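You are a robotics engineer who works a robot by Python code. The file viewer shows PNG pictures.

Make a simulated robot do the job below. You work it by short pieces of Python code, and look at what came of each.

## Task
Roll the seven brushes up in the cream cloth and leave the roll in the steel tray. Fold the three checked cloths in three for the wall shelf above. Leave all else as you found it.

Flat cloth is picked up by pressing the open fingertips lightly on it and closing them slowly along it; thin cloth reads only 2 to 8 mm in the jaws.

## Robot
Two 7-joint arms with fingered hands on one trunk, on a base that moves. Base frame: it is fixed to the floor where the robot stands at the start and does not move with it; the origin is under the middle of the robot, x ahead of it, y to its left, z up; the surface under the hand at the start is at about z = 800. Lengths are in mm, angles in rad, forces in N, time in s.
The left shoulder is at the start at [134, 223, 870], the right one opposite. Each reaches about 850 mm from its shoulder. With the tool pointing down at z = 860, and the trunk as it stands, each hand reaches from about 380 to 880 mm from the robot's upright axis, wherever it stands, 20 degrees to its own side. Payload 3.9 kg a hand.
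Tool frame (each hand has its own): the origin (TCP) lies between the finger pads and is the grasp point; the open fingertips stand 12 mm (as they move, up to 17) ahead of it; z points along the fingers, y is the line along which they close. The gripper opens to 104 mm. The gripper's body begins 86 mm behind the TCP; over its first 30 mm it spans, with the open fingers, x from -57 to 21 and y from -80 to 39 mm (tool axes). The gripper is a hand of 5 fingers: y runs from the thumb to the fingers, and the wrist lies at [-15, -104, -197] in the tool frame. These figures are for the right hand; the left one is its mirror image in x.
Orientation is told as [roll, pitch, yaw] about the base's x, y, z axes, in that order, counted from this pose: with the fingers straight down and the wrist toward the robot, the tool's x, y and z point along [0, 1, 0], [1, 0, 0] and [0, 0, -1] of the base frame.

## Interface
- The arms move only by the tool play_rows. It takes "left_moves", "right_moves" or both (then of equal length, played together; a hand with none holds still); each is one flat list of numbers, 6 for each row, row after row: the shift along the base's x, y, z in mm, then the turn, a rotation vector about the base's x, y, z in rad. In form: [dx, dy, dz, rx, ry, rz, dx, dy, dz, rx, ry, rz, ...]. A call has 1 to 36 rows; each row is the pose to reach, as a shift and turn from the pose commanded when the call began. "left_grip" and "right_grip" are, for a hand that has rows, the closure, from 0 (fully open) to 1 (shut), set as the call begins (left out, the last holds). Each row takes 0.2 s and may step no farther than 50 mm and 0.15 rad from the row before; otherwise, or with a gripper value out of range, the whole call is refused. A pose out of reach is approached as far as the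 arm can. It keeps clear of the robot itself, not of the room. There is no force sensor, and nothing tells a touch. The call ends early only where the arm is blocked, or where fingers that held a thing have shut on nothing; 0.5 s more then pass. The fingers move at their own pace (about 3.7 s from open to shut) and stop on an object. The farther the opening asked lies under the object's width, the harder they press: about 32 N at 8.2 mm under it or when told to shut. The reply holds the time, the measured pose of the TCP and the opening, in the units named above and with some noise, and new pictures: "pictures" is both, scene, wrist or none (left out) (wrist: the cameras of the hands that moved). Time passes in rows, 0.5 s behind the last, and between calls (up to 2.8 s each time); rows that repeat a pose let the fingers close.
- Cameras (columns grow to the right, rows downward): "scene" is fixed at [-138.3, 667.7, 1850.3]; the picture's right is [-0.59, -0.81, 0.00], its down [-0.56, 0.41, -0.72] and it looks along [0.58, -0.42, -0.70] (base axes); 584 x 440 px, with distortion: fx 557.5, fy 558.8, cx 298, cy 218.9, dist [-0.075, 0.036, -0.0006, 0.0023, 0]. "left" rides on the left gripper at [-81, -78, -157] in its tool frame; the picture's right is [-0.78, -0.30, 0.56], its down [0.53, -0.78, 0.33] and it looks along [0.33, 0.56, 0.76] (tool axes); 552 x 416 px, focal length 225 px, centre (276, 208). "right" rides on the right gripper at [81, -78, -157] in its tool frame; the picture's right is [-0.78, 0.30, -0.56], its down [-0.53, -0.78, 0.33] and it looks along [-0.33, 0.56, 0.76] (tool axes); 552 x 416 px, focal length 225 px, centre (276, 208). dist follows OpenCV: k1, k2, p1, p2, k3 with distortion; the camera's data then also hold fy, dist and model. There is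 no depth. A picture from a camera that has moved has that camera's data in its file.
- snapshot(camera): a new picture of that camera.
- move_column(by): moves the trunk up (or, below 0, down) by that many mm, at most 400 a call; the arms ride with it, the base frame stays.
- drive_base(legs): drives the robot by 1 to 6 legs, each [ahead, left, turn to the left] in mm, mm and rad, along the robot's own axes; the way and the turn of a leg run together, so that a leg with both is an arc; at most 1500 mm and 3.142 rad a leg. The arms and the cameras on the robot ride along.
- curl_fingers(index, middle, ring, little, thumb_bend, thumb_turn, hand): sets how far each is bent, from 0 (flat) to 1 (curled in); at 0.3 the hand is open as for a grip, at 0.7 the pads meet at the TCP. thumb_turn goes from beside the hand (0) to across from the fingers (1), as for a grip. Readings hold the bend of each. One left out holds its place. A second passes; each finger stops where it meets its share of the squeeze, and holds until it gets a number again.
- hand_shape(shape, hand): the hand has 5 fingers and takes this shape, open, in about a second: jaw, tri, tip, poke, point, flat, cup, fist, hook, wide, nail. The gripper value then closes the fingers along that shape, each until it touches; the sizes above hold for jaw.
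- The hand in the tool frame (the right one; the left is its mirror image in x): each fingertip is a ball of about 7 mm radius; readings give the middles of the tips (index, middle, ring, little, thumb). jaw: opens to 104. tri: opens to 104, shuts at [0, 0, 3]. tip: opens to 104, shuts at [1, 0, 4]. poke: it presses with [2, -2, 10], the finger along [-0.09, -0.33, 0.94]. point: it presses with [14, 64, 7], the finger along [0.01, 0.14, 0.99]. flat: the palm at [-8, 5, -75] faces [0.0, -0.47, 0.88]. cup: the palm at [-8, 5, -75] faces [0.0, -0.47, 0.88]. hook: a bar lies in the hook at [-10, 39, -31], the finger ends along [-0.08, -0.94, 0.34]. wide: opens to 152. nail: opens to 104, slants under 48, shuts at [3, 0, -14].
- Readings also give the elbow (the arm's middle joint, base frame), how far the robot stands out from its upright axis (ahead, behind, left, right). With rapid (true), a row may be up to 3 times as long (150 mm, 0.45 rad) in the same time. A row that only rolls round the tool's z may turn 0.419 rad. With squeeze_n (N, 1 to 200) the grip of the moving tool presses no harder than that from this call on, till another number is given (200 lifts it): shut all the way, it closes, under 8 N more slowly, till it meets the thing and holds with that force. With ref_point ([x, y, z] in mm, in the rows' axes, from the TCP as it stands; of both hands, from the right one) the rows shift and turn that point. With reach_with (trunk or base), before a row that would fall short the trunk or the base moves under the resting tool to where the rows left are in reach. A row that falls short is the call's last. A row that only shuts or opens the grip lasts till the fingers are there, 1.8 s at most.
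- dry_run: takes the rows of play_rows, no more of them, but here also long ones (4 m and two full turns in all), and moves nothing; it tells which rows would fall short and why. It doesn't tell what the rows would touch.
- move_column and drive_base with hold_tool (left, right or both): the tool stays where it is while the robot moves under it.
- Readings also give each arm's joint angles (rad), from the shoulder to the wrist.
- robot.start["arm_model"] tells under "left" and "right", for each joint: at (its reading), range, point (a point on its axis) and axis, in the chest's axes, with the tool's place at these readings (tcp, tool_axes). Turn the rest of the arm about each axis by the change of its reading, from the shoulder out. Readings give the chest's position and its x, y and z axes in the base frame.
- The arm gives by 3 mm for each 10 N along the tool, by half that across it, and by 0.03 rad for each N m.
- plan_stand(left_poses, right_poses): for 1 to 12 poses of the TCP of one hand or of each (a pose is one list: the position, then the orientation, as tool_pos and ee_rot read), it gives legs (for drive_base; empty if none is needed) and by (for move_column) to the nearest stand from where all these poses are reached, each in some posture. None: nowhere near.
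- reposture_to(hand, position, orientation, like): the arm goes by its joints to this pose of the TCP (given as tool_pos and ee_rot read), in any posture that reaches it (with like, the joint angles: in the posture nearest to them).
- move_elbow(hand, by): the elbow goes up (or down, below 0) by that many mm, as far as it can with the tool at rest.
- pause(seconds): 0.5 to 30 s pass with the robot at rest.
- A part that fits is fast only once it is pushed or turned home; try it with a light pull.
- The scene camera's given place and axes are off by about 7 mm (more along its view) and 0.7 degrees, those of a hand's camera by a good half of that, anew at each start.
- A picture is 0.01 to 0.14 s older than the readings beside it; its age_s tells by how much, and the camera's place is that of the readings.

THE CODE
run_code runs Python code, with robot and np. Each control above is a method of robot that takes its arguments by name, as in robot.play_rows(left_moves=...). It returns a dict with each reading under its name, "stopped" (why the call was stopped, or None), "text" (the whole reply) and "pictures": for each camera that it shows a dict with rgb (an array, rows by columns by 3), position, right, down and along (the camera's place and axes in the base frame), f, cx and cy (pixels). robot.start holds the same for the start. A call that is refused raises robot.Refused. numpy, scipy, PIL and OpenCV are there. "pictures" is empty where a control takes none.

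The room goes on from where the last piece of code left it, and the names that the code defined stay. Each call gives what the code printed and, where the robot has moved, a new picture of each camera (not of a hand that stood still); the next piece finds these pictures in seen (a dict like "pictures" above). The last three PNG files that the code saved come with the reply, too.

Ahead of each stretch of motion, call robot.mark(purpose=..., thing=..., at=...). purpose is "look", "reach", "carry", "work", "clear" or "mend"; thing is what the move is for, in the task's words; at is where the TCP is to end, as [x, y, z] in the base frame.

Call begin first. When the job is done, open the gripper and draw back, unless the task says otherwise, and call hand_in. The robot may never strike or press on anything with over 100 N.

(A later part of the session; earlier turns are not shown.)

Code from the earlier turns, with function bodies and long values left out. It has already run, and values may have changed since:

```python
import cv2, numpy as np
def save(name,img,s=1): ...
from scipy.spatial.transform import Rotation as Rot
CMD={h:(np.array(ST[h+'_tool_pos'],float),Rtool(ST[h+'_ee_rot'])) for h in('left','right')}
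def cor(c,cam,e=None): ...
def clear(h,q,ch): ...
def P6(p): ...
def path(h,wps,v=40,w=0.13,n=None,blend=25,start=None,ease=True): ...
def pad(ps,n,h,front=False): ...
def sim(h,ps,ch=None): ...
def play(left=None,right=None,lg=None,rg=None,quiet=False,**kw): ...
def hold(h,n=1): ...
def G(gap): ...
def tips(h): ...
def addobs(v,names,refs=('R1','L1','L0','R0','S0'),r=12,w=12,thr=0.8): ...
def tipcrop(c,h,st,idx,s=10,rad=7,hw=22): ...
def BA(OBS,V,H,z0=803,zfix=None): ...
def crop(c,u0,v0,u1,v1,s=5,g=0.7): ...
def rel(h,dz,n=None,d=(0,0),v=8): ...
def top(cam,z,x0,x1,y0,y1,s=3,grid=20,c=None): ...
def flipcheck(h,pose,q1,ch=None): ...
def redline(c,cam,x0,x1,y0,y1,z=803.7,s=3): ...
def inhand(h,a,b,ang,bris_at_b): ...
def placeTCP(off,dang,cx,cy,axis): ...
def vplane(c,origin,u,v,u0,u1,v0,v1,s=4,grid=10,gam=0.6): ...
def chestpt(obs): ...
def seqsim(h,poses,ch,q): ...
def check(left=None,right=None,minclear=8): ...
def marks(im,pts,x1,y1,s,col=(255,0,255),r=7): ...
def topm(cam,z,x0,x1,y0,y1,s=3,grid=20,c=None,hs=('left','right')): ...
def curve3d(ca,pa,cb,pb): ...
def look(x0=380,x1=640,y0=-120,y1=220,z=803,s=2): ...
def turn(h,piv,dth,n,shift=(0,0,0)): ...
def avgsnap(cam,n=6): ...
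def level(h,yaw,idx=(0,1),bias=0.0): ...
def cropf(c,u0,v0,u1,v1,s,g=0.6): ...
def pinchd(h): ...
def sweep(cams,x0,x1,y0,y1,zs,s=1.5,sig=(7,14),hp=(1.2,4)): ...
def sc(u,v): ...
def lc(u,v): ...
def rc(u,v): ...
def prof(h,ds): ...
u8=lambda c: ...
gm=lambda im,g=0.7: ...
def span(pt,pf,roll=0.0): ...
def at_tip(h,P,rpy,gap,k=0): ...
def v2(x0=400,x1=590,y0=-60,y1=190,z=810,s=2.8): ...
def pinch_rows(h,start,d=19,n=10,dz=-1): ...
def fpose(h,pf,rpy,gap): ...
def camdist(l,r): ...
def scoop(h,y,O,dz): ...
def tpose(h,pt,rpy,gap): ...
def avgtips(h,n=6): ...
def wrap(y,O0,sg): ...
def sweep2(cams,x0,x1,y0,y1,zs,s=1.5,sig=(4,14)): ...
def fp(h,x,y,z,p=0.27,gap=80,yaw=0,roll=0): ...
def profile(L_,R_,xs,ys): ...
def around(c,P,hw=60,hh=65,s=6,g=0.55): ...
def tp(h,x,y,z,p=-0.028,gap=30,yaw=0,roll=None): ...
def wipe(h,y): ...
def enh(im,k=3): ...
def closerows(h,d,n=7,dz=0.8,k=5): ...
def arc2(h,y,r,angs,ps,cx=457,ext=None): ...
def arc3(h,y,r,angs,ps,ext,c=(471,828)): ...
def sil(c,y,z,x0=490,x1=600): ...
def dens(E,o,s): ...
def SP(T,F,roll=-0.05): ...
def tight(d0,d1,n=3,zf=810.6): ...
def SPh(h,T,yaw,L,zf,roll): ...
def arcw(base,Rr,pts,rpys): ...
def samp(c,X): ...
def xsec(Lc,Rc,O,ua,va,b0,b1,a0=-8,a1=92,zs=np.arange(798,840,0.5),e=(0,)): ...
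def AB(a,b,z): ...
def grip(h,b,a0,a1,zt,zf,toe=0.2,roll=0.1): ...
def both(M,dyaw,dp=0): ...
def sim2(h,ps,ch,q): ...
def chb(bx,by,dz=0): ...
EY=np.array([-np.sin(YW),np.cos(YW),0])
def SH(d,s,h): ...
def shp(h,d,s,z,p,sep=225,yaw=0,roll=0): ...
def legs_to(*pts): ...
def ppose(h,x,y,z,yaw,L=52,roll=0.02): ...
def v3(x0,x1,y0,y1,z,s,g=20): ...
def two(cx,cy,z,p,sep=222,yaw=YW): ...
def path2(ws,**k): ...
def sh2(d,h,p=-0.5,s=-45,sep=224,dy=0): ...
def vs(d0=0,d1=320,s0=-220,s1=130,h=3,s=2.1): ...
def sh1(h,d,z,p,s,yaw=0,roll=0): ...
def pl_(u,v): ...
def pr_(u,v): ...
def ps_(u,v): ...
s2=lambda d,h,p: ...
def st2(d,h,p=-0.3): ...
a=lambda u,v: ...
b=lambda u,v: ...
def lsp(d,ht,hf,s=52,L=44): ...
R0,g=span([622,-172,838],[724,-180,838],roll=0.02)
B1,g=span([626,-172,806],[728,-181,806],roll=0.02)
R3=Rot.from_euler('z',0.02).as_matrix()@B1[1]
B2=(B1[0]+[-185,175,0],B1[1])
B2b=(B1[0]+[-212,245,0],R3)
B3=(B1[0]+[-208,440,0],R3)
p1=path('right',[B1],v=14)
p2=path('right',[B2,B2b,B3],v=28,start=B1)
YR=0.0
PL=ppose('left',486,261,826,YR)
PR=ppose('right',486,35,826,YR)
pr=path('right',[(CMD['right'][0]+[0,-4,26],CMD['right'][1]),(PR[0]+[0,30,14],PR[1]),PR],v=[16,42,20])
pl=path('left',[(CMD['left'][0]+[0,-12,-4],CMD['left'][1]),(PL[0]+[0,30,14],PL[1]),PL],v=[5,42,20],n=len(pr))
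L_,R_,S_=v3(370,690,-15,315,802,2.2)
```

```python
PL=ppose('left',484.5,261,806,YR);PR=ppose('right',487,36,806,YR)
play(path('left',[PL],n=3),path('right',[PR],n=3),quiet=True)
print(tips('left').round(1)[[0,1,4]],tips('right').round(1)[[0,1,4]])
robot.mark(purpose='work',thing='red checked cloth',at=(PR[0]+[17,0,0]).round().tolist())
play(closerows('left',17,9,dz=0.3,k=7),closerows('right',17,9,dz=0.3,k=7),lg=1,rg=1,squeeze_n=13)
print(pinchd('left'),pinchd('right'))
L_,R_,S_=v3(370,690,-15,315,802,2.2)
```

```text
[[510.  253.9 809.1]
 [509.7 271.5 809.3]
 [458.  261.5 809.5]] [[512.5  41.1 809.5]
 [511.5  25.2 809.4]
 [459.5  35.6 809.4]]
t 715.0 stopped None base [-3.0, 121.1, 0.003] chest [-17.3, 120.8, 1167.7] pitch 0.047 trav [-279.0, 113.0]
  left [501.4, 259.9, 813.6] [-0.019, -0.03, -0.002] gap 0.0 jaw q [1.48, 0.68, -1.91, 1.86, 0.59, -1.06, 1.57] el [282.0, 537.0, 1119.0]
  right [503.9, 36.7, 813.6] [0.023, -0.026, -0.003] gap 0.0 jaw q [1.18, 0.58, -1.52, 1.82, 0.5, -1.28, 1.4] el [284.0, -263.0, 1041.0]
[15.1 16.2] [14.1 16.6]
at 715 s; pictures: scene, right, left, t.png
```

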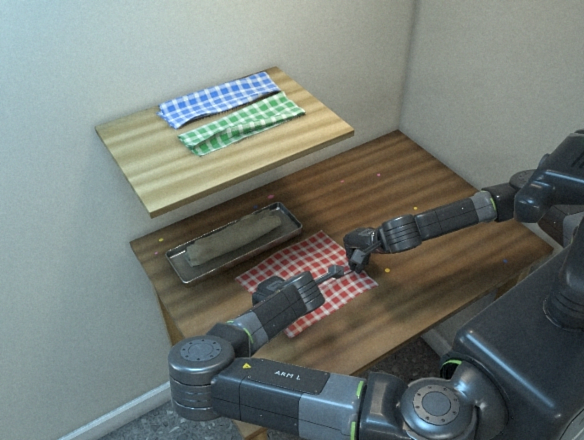

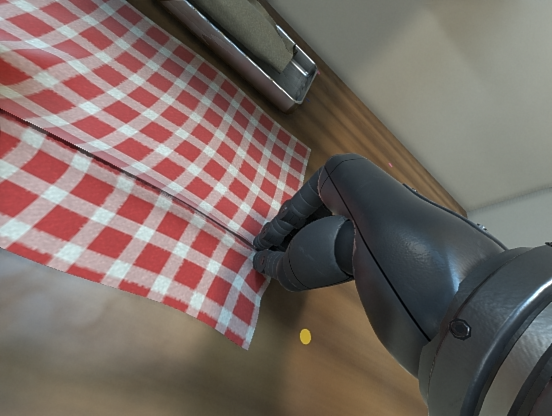

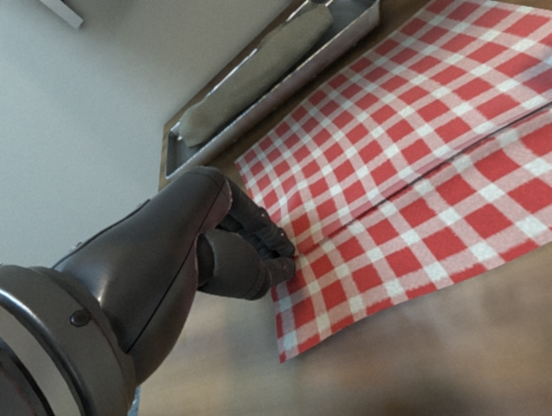

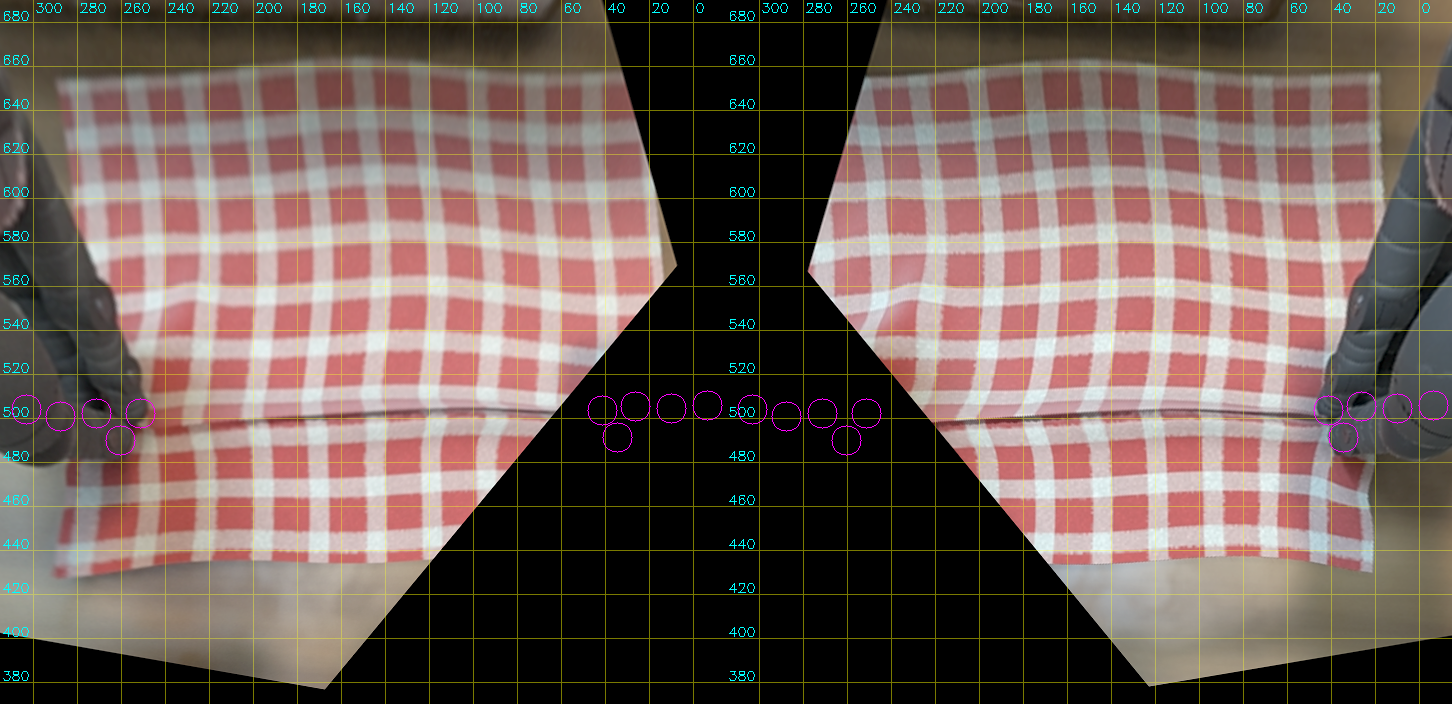

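```python
w0=((CMD['left'][0]+[2,0,25],CMD['left'][1]),(CMD['right'][0]+[2,0,25],CMD['right'][1]))
pl,pr=path2([w0,two(508,152,930,-0.1,224,-0.02),two(502,165,1030,-0.22,225,-0.04),two(497,180,1170,-0.4,225),two(525,188,1275,-0.58,225)],v=[10,26,32,36,32])
robot.mark(purpose='carry',thing='red checked cloth',at=SH(90,-157,110).round().tolist())
if check(pl,pr): play(pl,pr)
print(pinchd('left'),pinchd('right'))
L_=avgsnap('left',6);R_=avgsnap('right',6);S_=avgsnap('scene',6)
save('t3.png',np.hstack([cropf(L_,200,60,552,416,2.1,0.7),cropf(R_,0,60,352,416,2.1,0.7)]))
O=(CMD['left'][0]+CMD['right'][0])/2+[8,0,0];O[2]=0
save('s.png',np.hstack([vplane(dict(cor(c,n),rgb=u8(c)['rgb']),O,-EY,[0,0,1],-160,160,1060,1290,s=2.2,grid=20,gam=0.7) for c,n in((S_,'scene'),(R_,'right'))]))
```

```text
left 20 {'clear': (49, 'table', 'knuck'), 'err': np.float64(0.2), 'margin': np.float64(0.39), 'q': [2.2, 0.87, -1.55, 1.95, 1.03, -1.25, 1.12], 'el': [205.0, 582.0, 1289.0]}
right 20 {'clear': (49, 'table', 'knuck'), 'err': np.float64(0.2), 'margin': np.float64(0.16), 'q': [1.92, 0.39, -1.18, 1.85, 0.73, -1.79, 1.24], 'el': [318.0, -207.0, 1262.0]}
['every row is in reach']
t 720.5 stopped None base [-3.0, 121.1, 0.003] chest [-16.0, 121.5, 1168.3] pitch 0.048 trav [-279.0, 113.0]
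  left [531.2, 300.7, 1274.5] [0.0, -0.583, -0.056] gap 0.0 jaw q [2.2, 0.87, -1.55, 1.97, 1.02, -1.25, 1.14] el [206.0, 584.0, 1288.0]
  right [518.4, 75.9, 1275.1] [0.0, -0.583, -0.056] gap 0.0 jaw q [1.96, 0.41, -1.24, 1.88, 0.77, -1.76, 1.29] el [313.0, -213.0, 1274.0]
[12.2 15.4] [10.9 15.8]
at 721 s; pictures: scene, right, left, t3.png, s.png
```

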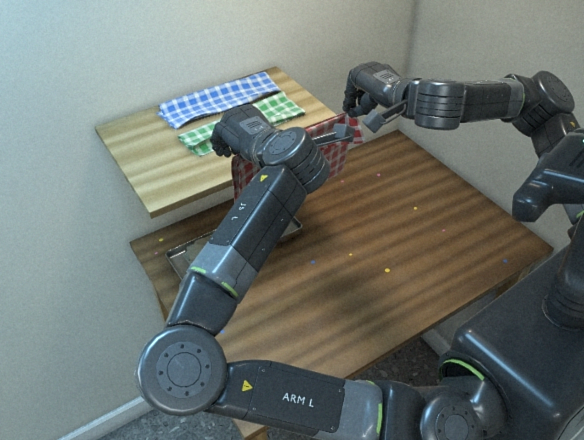

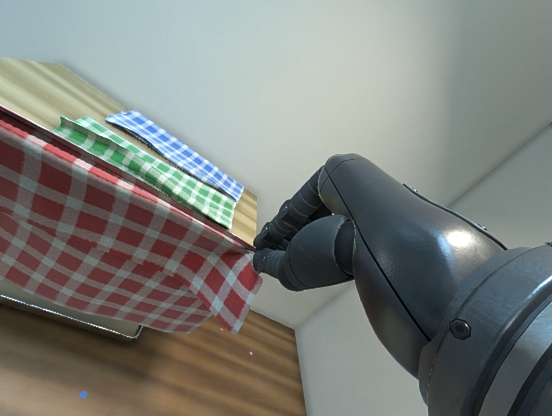

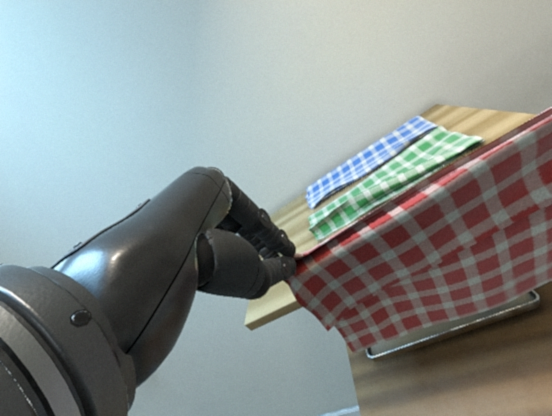

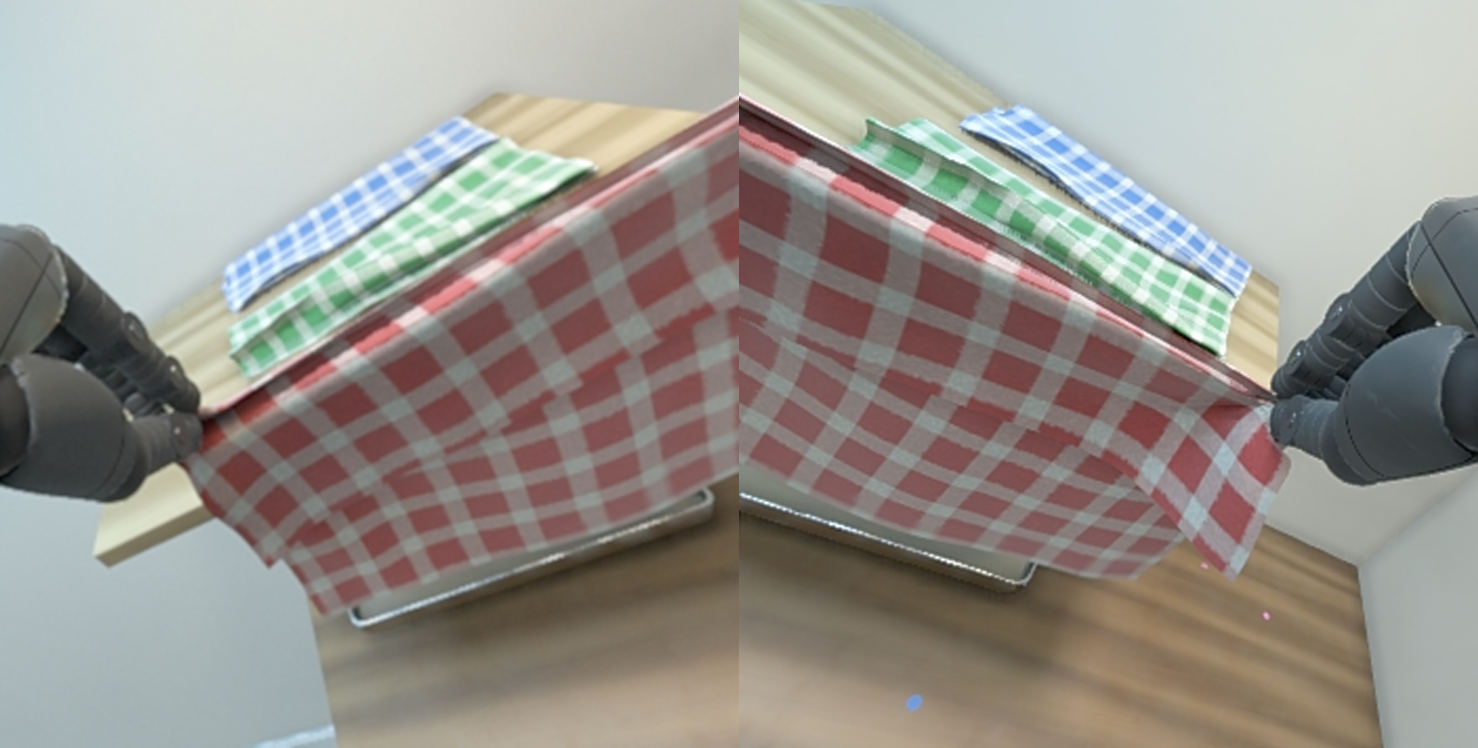

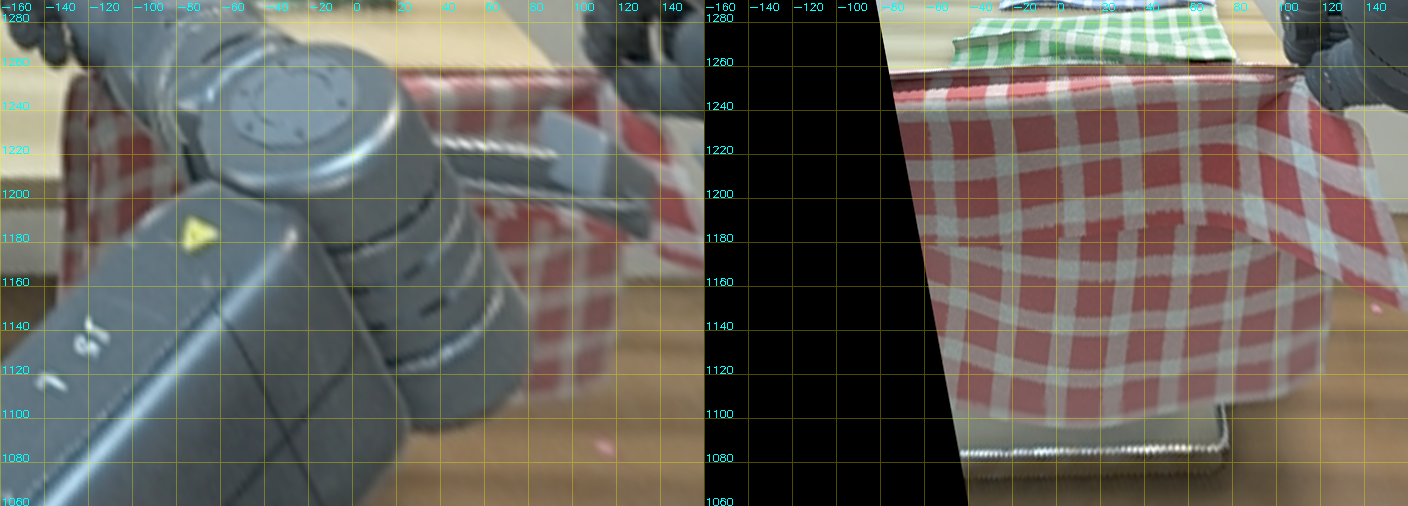

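```python
def s3(d,h,p,toe=0.18,sep=225,s=-45): return (sh1('left',d,h,p,s+sep/2,-toe),sh1('right',d,h,p,s-sep/2,toe))
pl,pr=path2([s3(10,114,-0.68,0.1),s3(92,114,-0.76)],v=22)
robot.mark(purpose='carry',thing='red checked cloth',at=pr[-1][0].round().tolist())
if check(pl,pr): play(pl,pr)
L_,R_,S_=vs(-40,180,s=2.1)
save('t3.png',np.hstack([cropf(L_,200,60,552,416,2.1,0.9),cropf(R_,0,60,352,416,2.1,0.9)]))
print(pinchd('left'),pinchd('right'))
```

```text
left 9 {'clear': (124, 'shelf', 'palm'), 'err': np.float64(0.3), 'margin': np.float64(0.58), 'q': [2.0, 0.72, -1.58, 1.46, 0.93, -0.68, 0.88], 'el': [260.0, 547.0, 1259.0]}
right 9 {'clear': (124, 'shelf', 'palm'), 'err': np.float64(0.3), 'margin': np.float64(0.29), 'q': [1.83, 0.41, -1.3, 1.47, 0.57, -1.12, 1.06], 'el': [325.0, -214.0, 1233.0]}
['every row is in reach']
t 723.1 stopped None base [-3.0, 121.1, 0.003] chest [-14.6, 121.4, 1167.3] pitch 0.05 trav [-279.0, 113.0]
  left [684.9, 296.7, 1274.4] [0.0, -0.764, -0.241] gap 0.0 jaw q [2.0, 0.73, -1.59, 1.48, 0.91, -0.68, 0.9] el [258.0, 549.0, 1259.0]
  right [672.0, 72.6, 1275.1] [0.0, -0.759, 0.126] gap 0.0 jaw q [1.83, 0.42, -1.3, 1.49, 0.56, -1.13, 1.06] el [325.0, -216.0, 1231.0]
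[12.8 15.4] [10.9 15.8]
at 723 s; pictures: scene, right, left, t.png, s.png, t3.png
```

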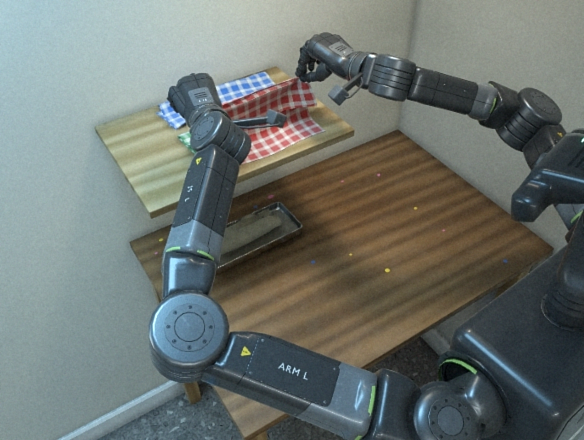

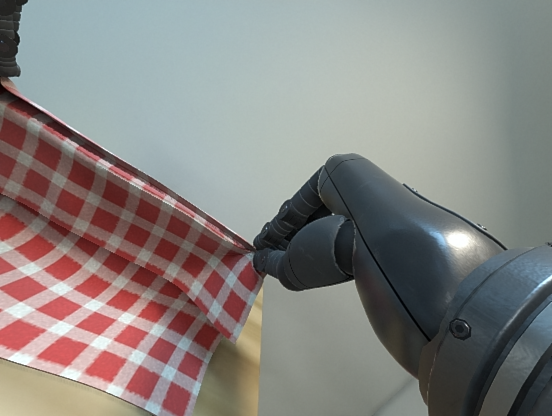

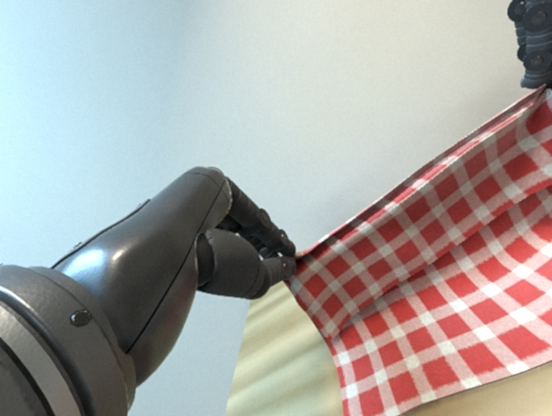

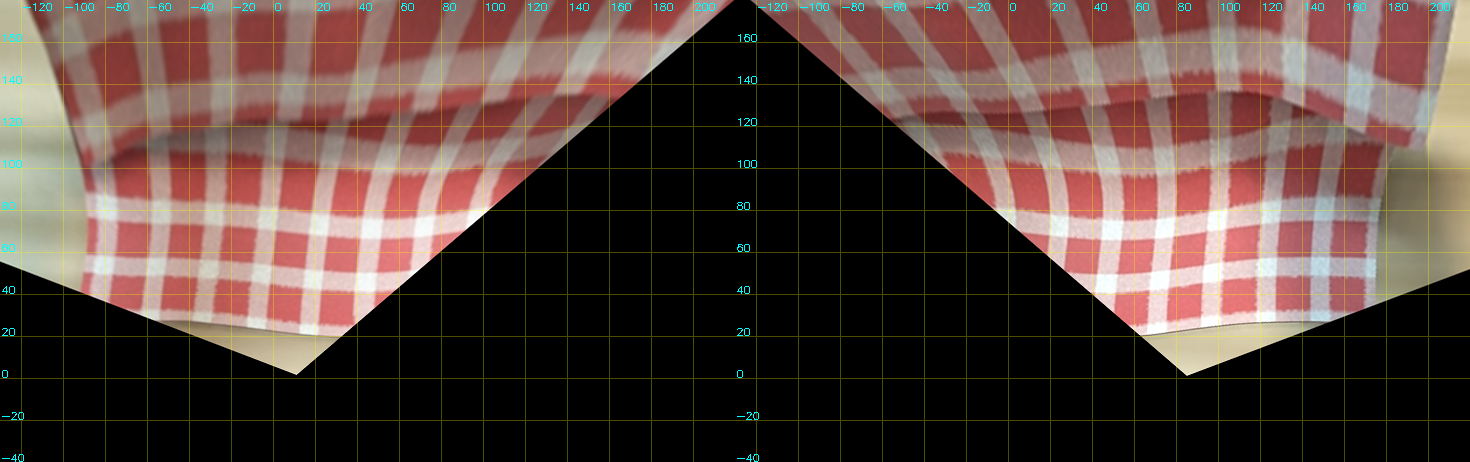

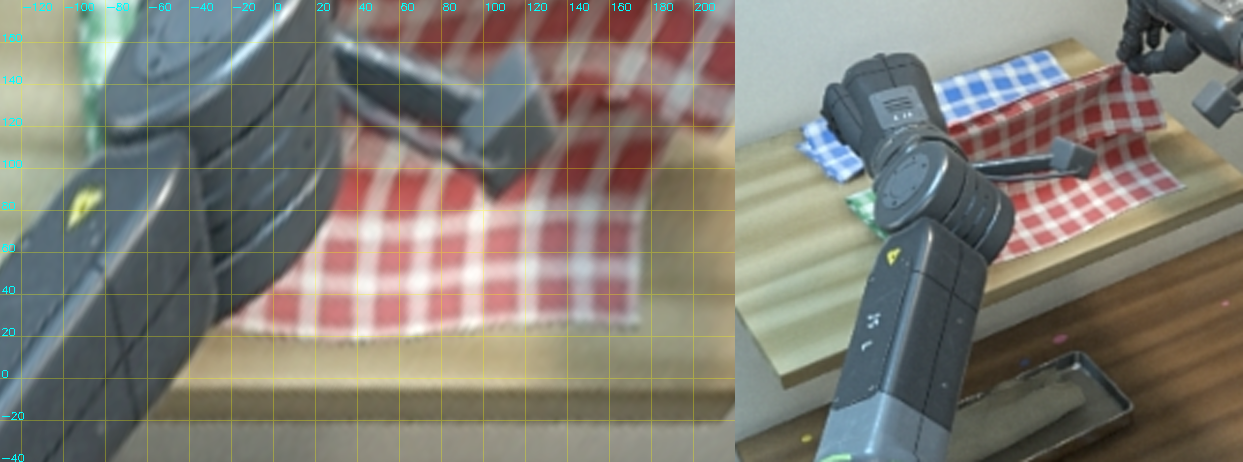

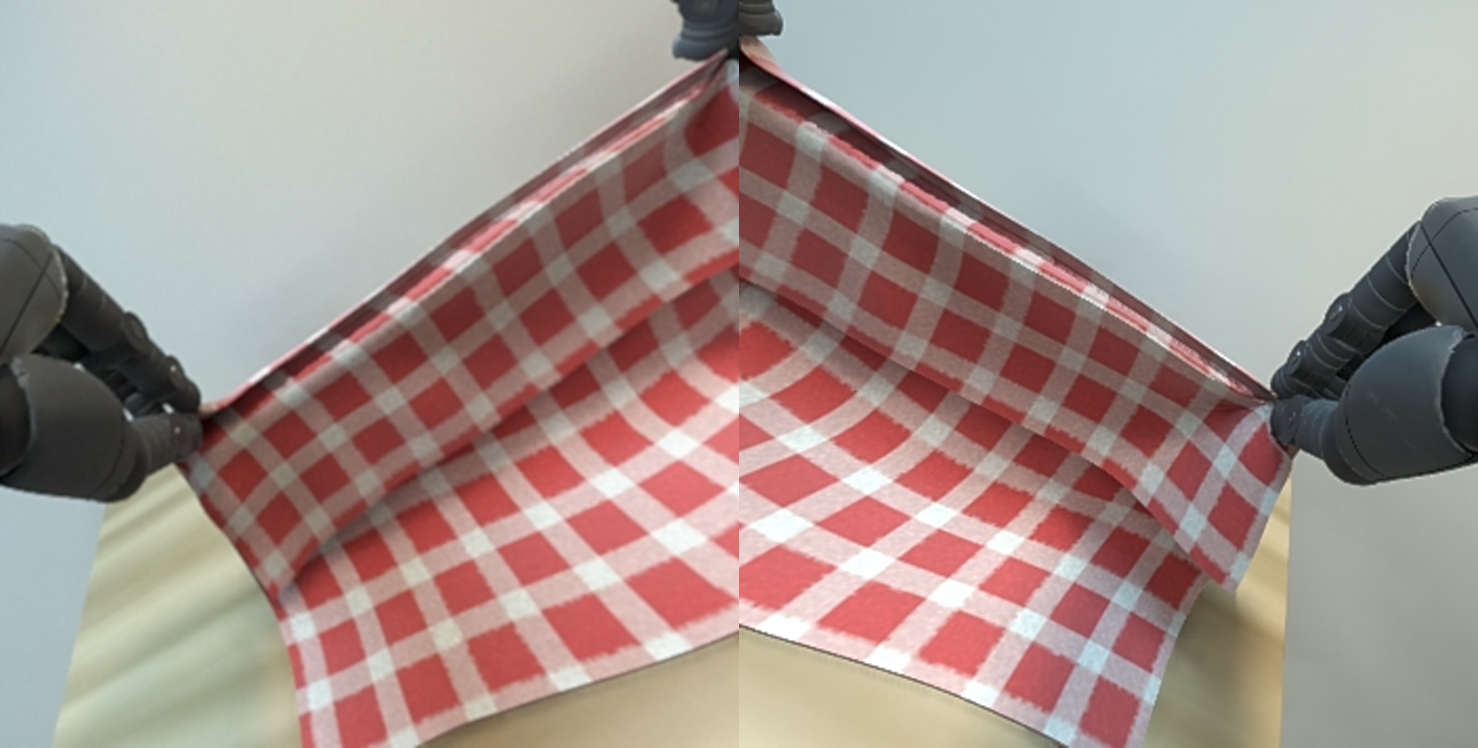

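```python
pl,pr=path2([s3(99,100,-0.78,0.2),s3(98,83,-0.78,0.2),s3(82,71,-0.76,0.2),s3(60,54,-0.72,0.16)],v=[9,8,10,11])
robot.mark(purpose='work',thing='red checked cloth',at=SH(18,-157,21).round().tolist())
if check(pl,pr): play(pl,pr)
L_,R_,S_=vs(-40,180,s=2.1)
save('t3.png',np.hstack([cropf(L_,200,60,552,416,2.1,0.8),cropf(R_,0,60,352,416,2.1,0.8)]))
```

```text
left 11 {'clear': (72, 'shelf', 'palm'), 'err': np.float64(0.4), 'margin': np.float64(0.83), 'q': [1.93, 0.82, -1.59, 1.68, 0.76, -0.76, 1.06], 'el': [246.0, 572.0, 1234.0]}
right 11 {'clear': (72, 'shelf', 'palm'), 'err': np.float64(0.3), 'margin': np.float64(0.77), 'q': [1.75, 0.47, -1.33, 1.68, 0.49, -1.24, 1.18], 'el': [325.0, -231.0, 1205.0]}
['every row is in reach']
t 726.1 stopped None base [-3.0, 121.1, 0.003] chest [-14.9, 121.4, 1167.6] pitch 0.05 trav [-279.0, 113.0]
  left [653.0, 298.4, 1214.5] [-0.002, -0.719, -0.215] gap 0.0 jaw q [1.92, 0.82, -1.59, 1.69, 0.74, -0.76, 1.07] el [245.0, 573.0, 1234.0]
  right [640.6, 73.7, 1214.6] [-0.002, -0.716, 0.105] gap 0.0 jaw q [1.74, 0.48, -1.32, 1.68, 0.48, -1.24, 1.18] el [323.0, -232.0, 1204.0]
at 726 s; pictures: scene, right, left, t.png, s.png, t3.png
```

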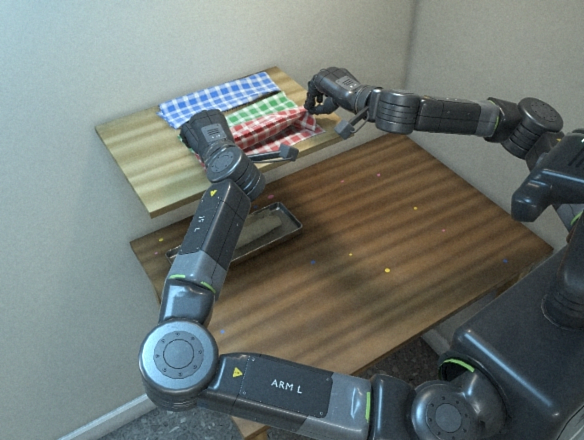

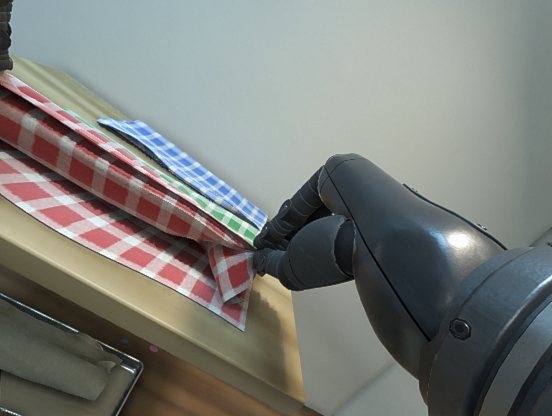

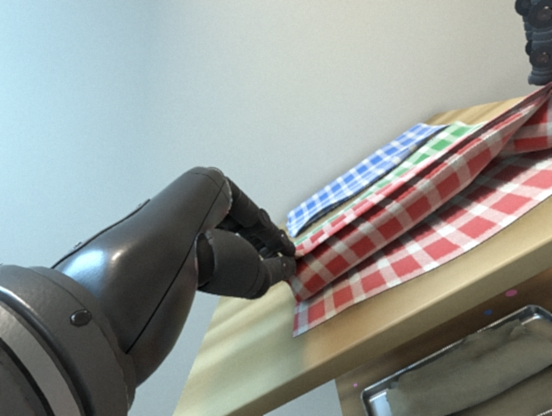

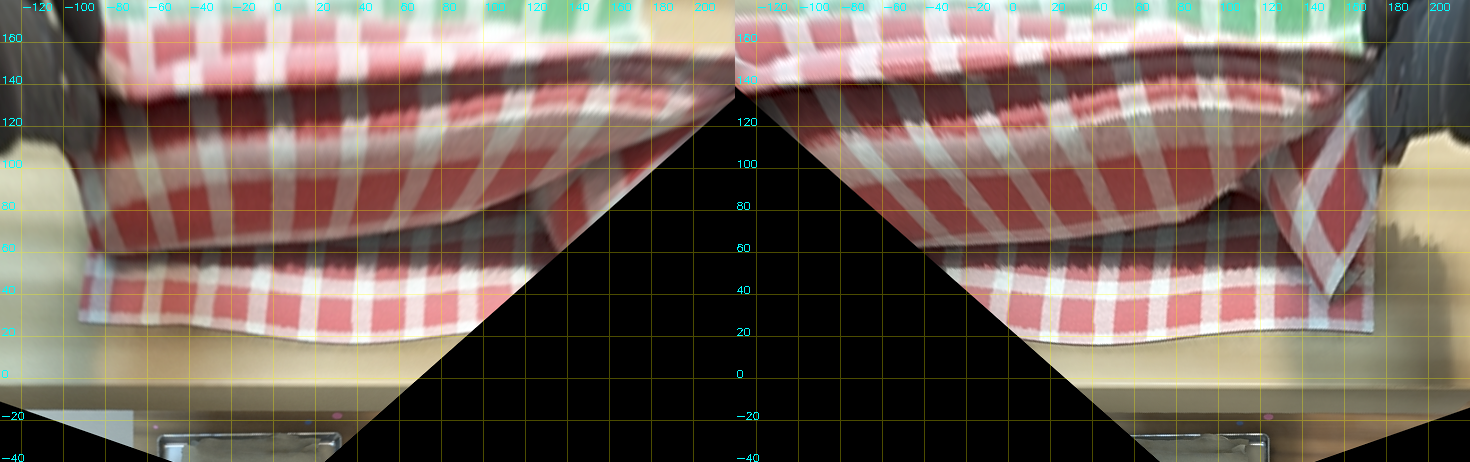

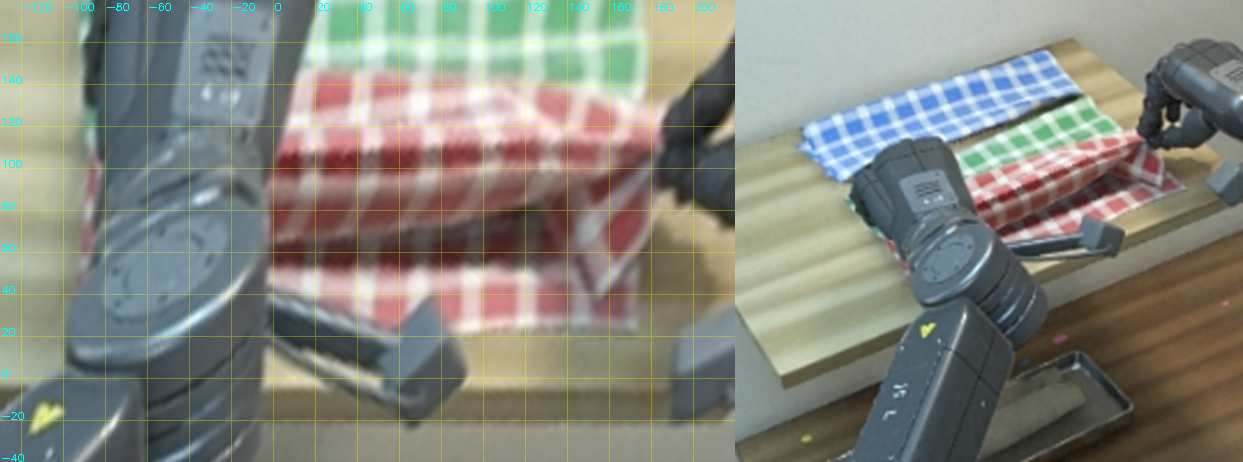

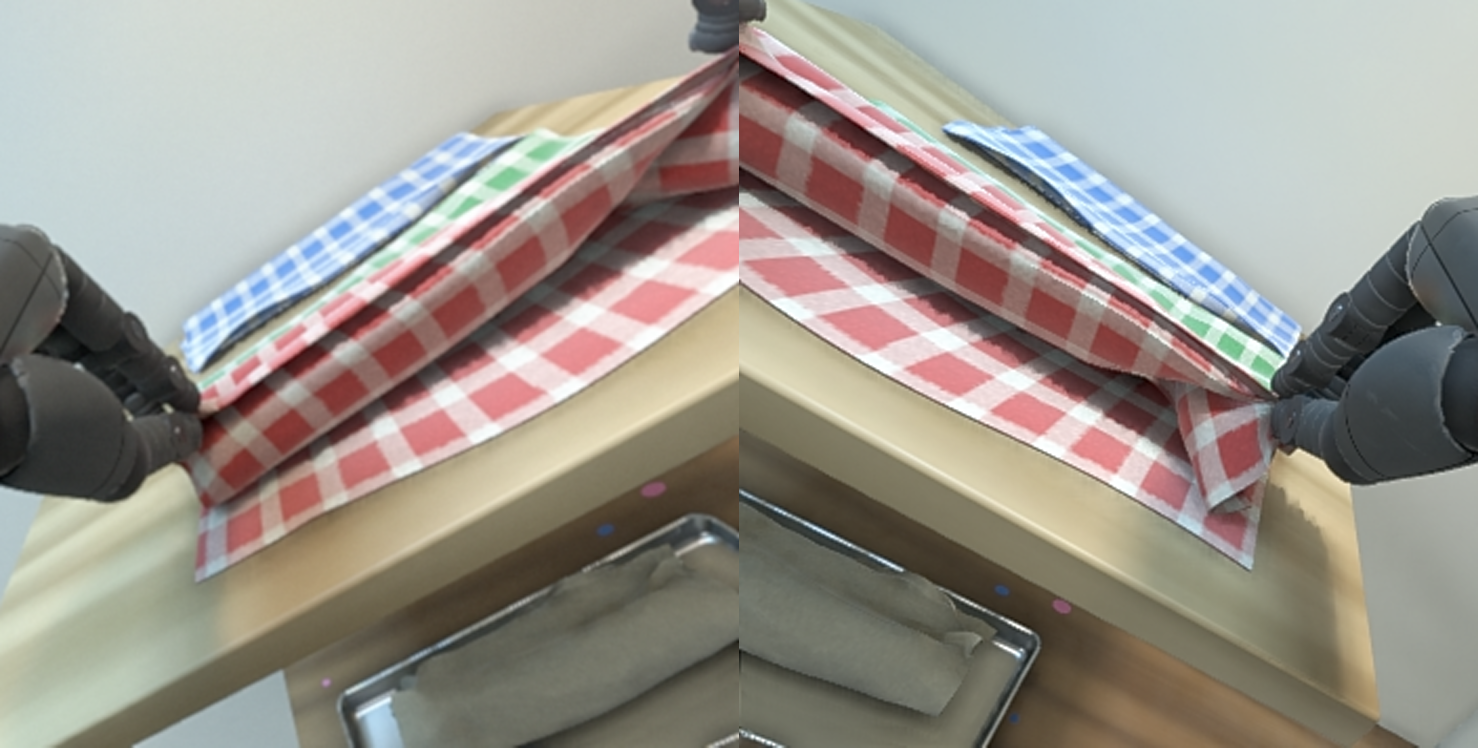

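```python
wl=[sh1('left',76,76,-0.76,67,-0.2),sh1('left',96,90,-0.78,67,-0.2),sh1('left',114,86,-0.8,66,-0.2),sh1('left',116,76,-0.8,66,-0.2)]
wr=[sh1('right',76,84,-0.78,-157,0.22),sh1('right',100,102,-0.82,-157,0.28),sh1('right',126,96,-0.85,-157,0.3),sh1('right',128,76,-0.85,-157,0.3)]
pr=path('right',wr,v=[15,14,12,9]);pl=path('left',wl,v=[12,11,9,5],n=len(pr))
robot.mark(purpose='mend',thing='red checked cloth',at=wr[-1][0].round().tolist())
print([round(np.linalg.norm(a[0]-b[0])) for a,b in zip(pl,pr)])
if check(pl,pr): play(pl,pr)
L_,R_,S_=vs(-40,180,s=2.1)
save('t3.png',np.hstack([cropf(L_,200,60,552,416,2.1,0.8),cropf(R_,0,60,352,416,2.1,0.8)]))
print(pinchd('left'),pinchd('right'))
```

```text
[225, 224, 224, 224, 224, 224, 224, 224, 223, 223, 223]
left 11 {'clear': (75, 'shelf', 'palm'), 'err': np.float64(0.4), 'margin': np.float64(0.85), 'q': [1.91, 0.71, -1.59, 1.43, 0.78, -0.57, 0.97], 'el': [271.0, 544.0, 1236.0]}
right 11 {'clear': (76, 'shelf', 'palm'), 'err': np.float64(0.4), 'margin': np.float64(0.8), 'q': [1.71, 0.46, -1.3, 1.43, 0.45, -0.84, 1.06], 'el': [328.0, -227.0, 1194.0]}
['every row is in reach']
t 728.9 stopped None base [-3.0, 121.1, 0.003] chest [-14.8, 121.2, 1168.7] pitch 0.049 trav [-279.0, 113.0]
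  left [708.6, 293.7, 1236.3] [0.002, -0.806, -0.258] gap 0.0 jaw q [1.88, 0.72, -1.57, 1.44, 0.74, -0.57, 0.98] el [270.0, 546.0, 1232.0]
  right [707.9, 70.1, 1237.1] [-0.003, -0.852, 0.246] gap 0.0 jaw q [1.7, 0.46, -1.31, 1.44, 0.44, -0.84, 1.07] el [326.0, -229.0, 1194.0]
[12.3 15.4] [10.9 15.8]
at 729 s; pictures: scene, right, left, t.png, s.png, t3.png
```

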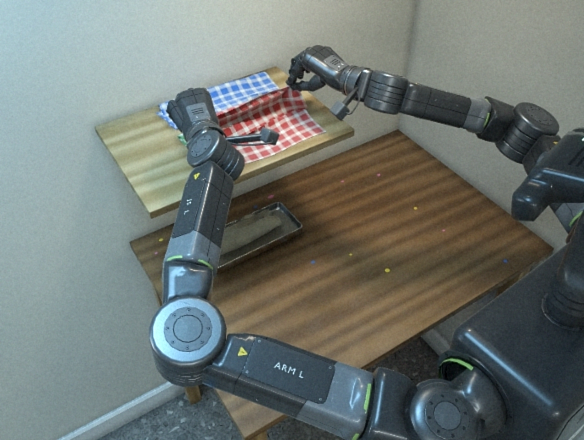

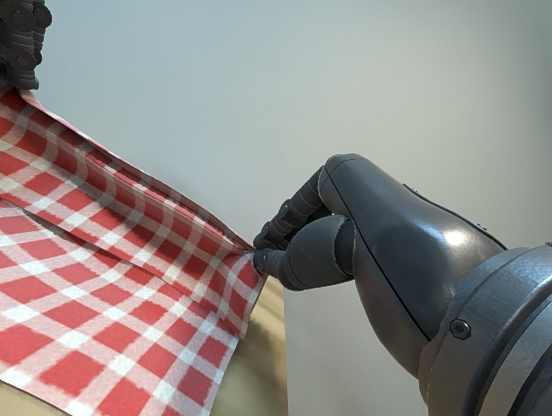

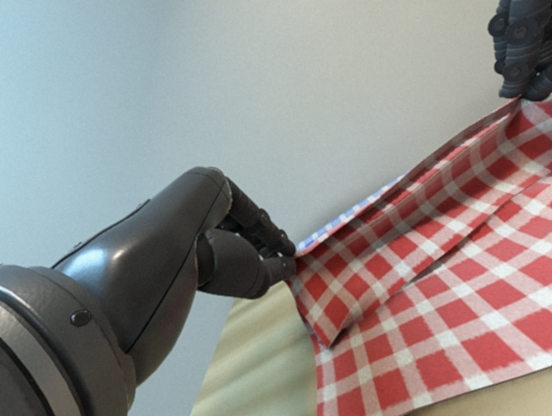

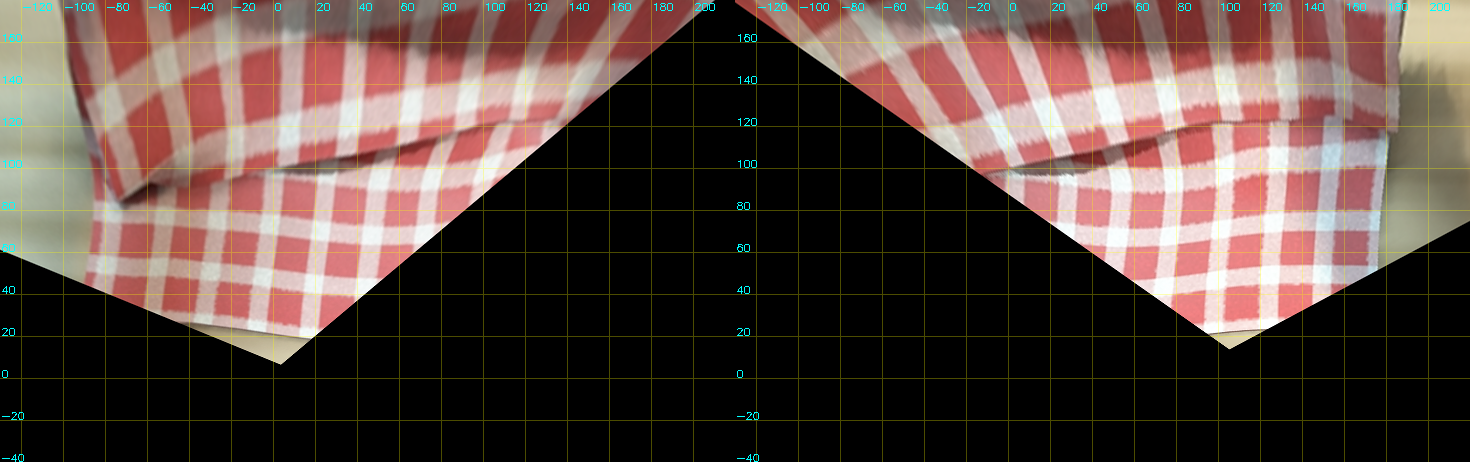

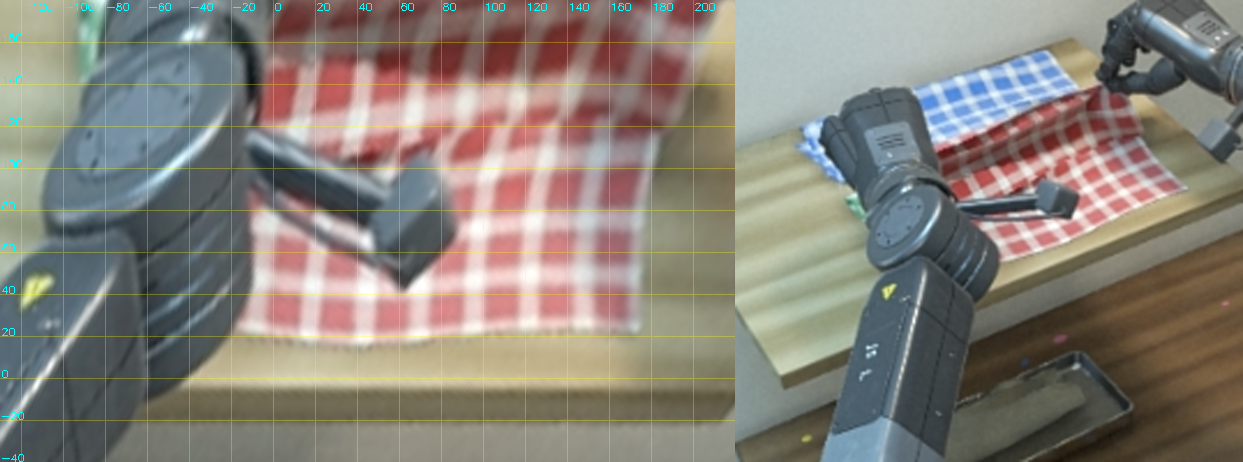

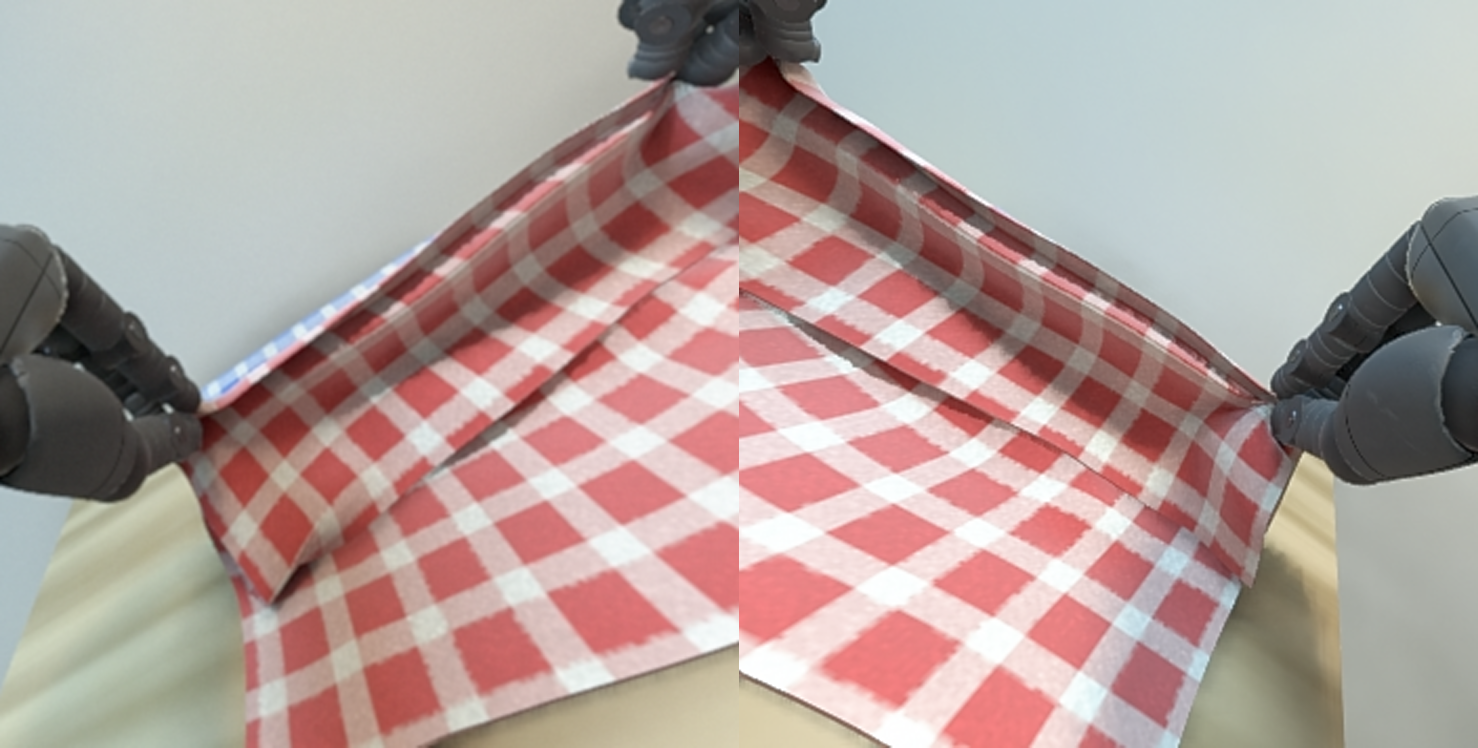

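```python
pl=path('left',[sh1('left',114,108,-0.82,65,-0.22),sh1('left',118,104,-0.82,65,-0.22),sh1('left',118,90,-0.82,66,-0.22)],v=[13,5,8])
print([round(np.linalg.norm(a[0]-CMD['right'][0])) for a in pl])
play(pl,None,quiet=True)
L1=avgsnap('left',4)
wl=[sh1('left',104,78,-0.8,66.5,-0.22),sh1('left',82,66,-0.77,67,-0.2),sh1('left',60,52,-0.72,67,-0.16)]
wr=[sh1('right',106,70,-0.82,-157,0.28),sh1('right',82,64,-0.78,-157,0.24),sh1('right',60,52,-0.72,-157,0.18)]
pr=path('right',wr,v=11);pl=path('left',wl,v=[9,11,11],n=len(pr))
robot.mark(purpose='work',thing='red checked cloth',at=SH(18,-157,21).round().tolist())
if check(pl,pr): play(pl,pr)
L_,R_,S_=vs(-40,180,s=2.1)
save('s.png',cropf(L1,230,120,552,416,2.5,0.8))
save('t3.png',np.hstack([cropf(L_,200,60,552,416,2.1,0.8),cropf(R_,0,60,352,416,2.1,0.8)]))
```

```text
[223, 224, 224, 224, 224, 224, 224]
left 8 {'clear': (70, 'shelf', 'palm'), 'err': np.float64(0.4), 'margin': np.float64(0.83), 'q': [1.9, 0.82, -1.56, 1.69, 0.75, -0.77, 1.05], 'el': [248.0, 572.0, 1230.0]}
right 8 {'clear': (70, 'shelf', 'palm'), 'err': np.float64(0.4), 'margin': np.float64(0.79), 'q': [1.73, 0.48, -1.31, 1.68, 0.49, -1.22, 1.17], 'el': [324.0, -234.0, 1202.0]}
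['every row is in reach']
t 732.6 stopped None base [-3.0, 121.1, 0.003] chest [-15.0, 121.3, 1167.7] pitch 0.049 trav [-279.0, 113.0]
  left [652.5, 297.6, 1212.2] [0.005, -0.719, -0.218] gap 0.0 jaw q [1.91, 0.82, -1.57, 1.7, 0.73, -0.77, 1.06] el [246.0, 572.0, 1230.0]
  right [640.2, 74.5, 1213.1] [0.0, -0.716, 0.124] gap 0.0 jaw q [1.73, 0.48, -1.32, 1.69, 0.49, -1.22, 1.17] el [322.0, -235.0, 1201.0]
at 733 s; pictures: scene, right, left, t.png, s.png, t3.png
```

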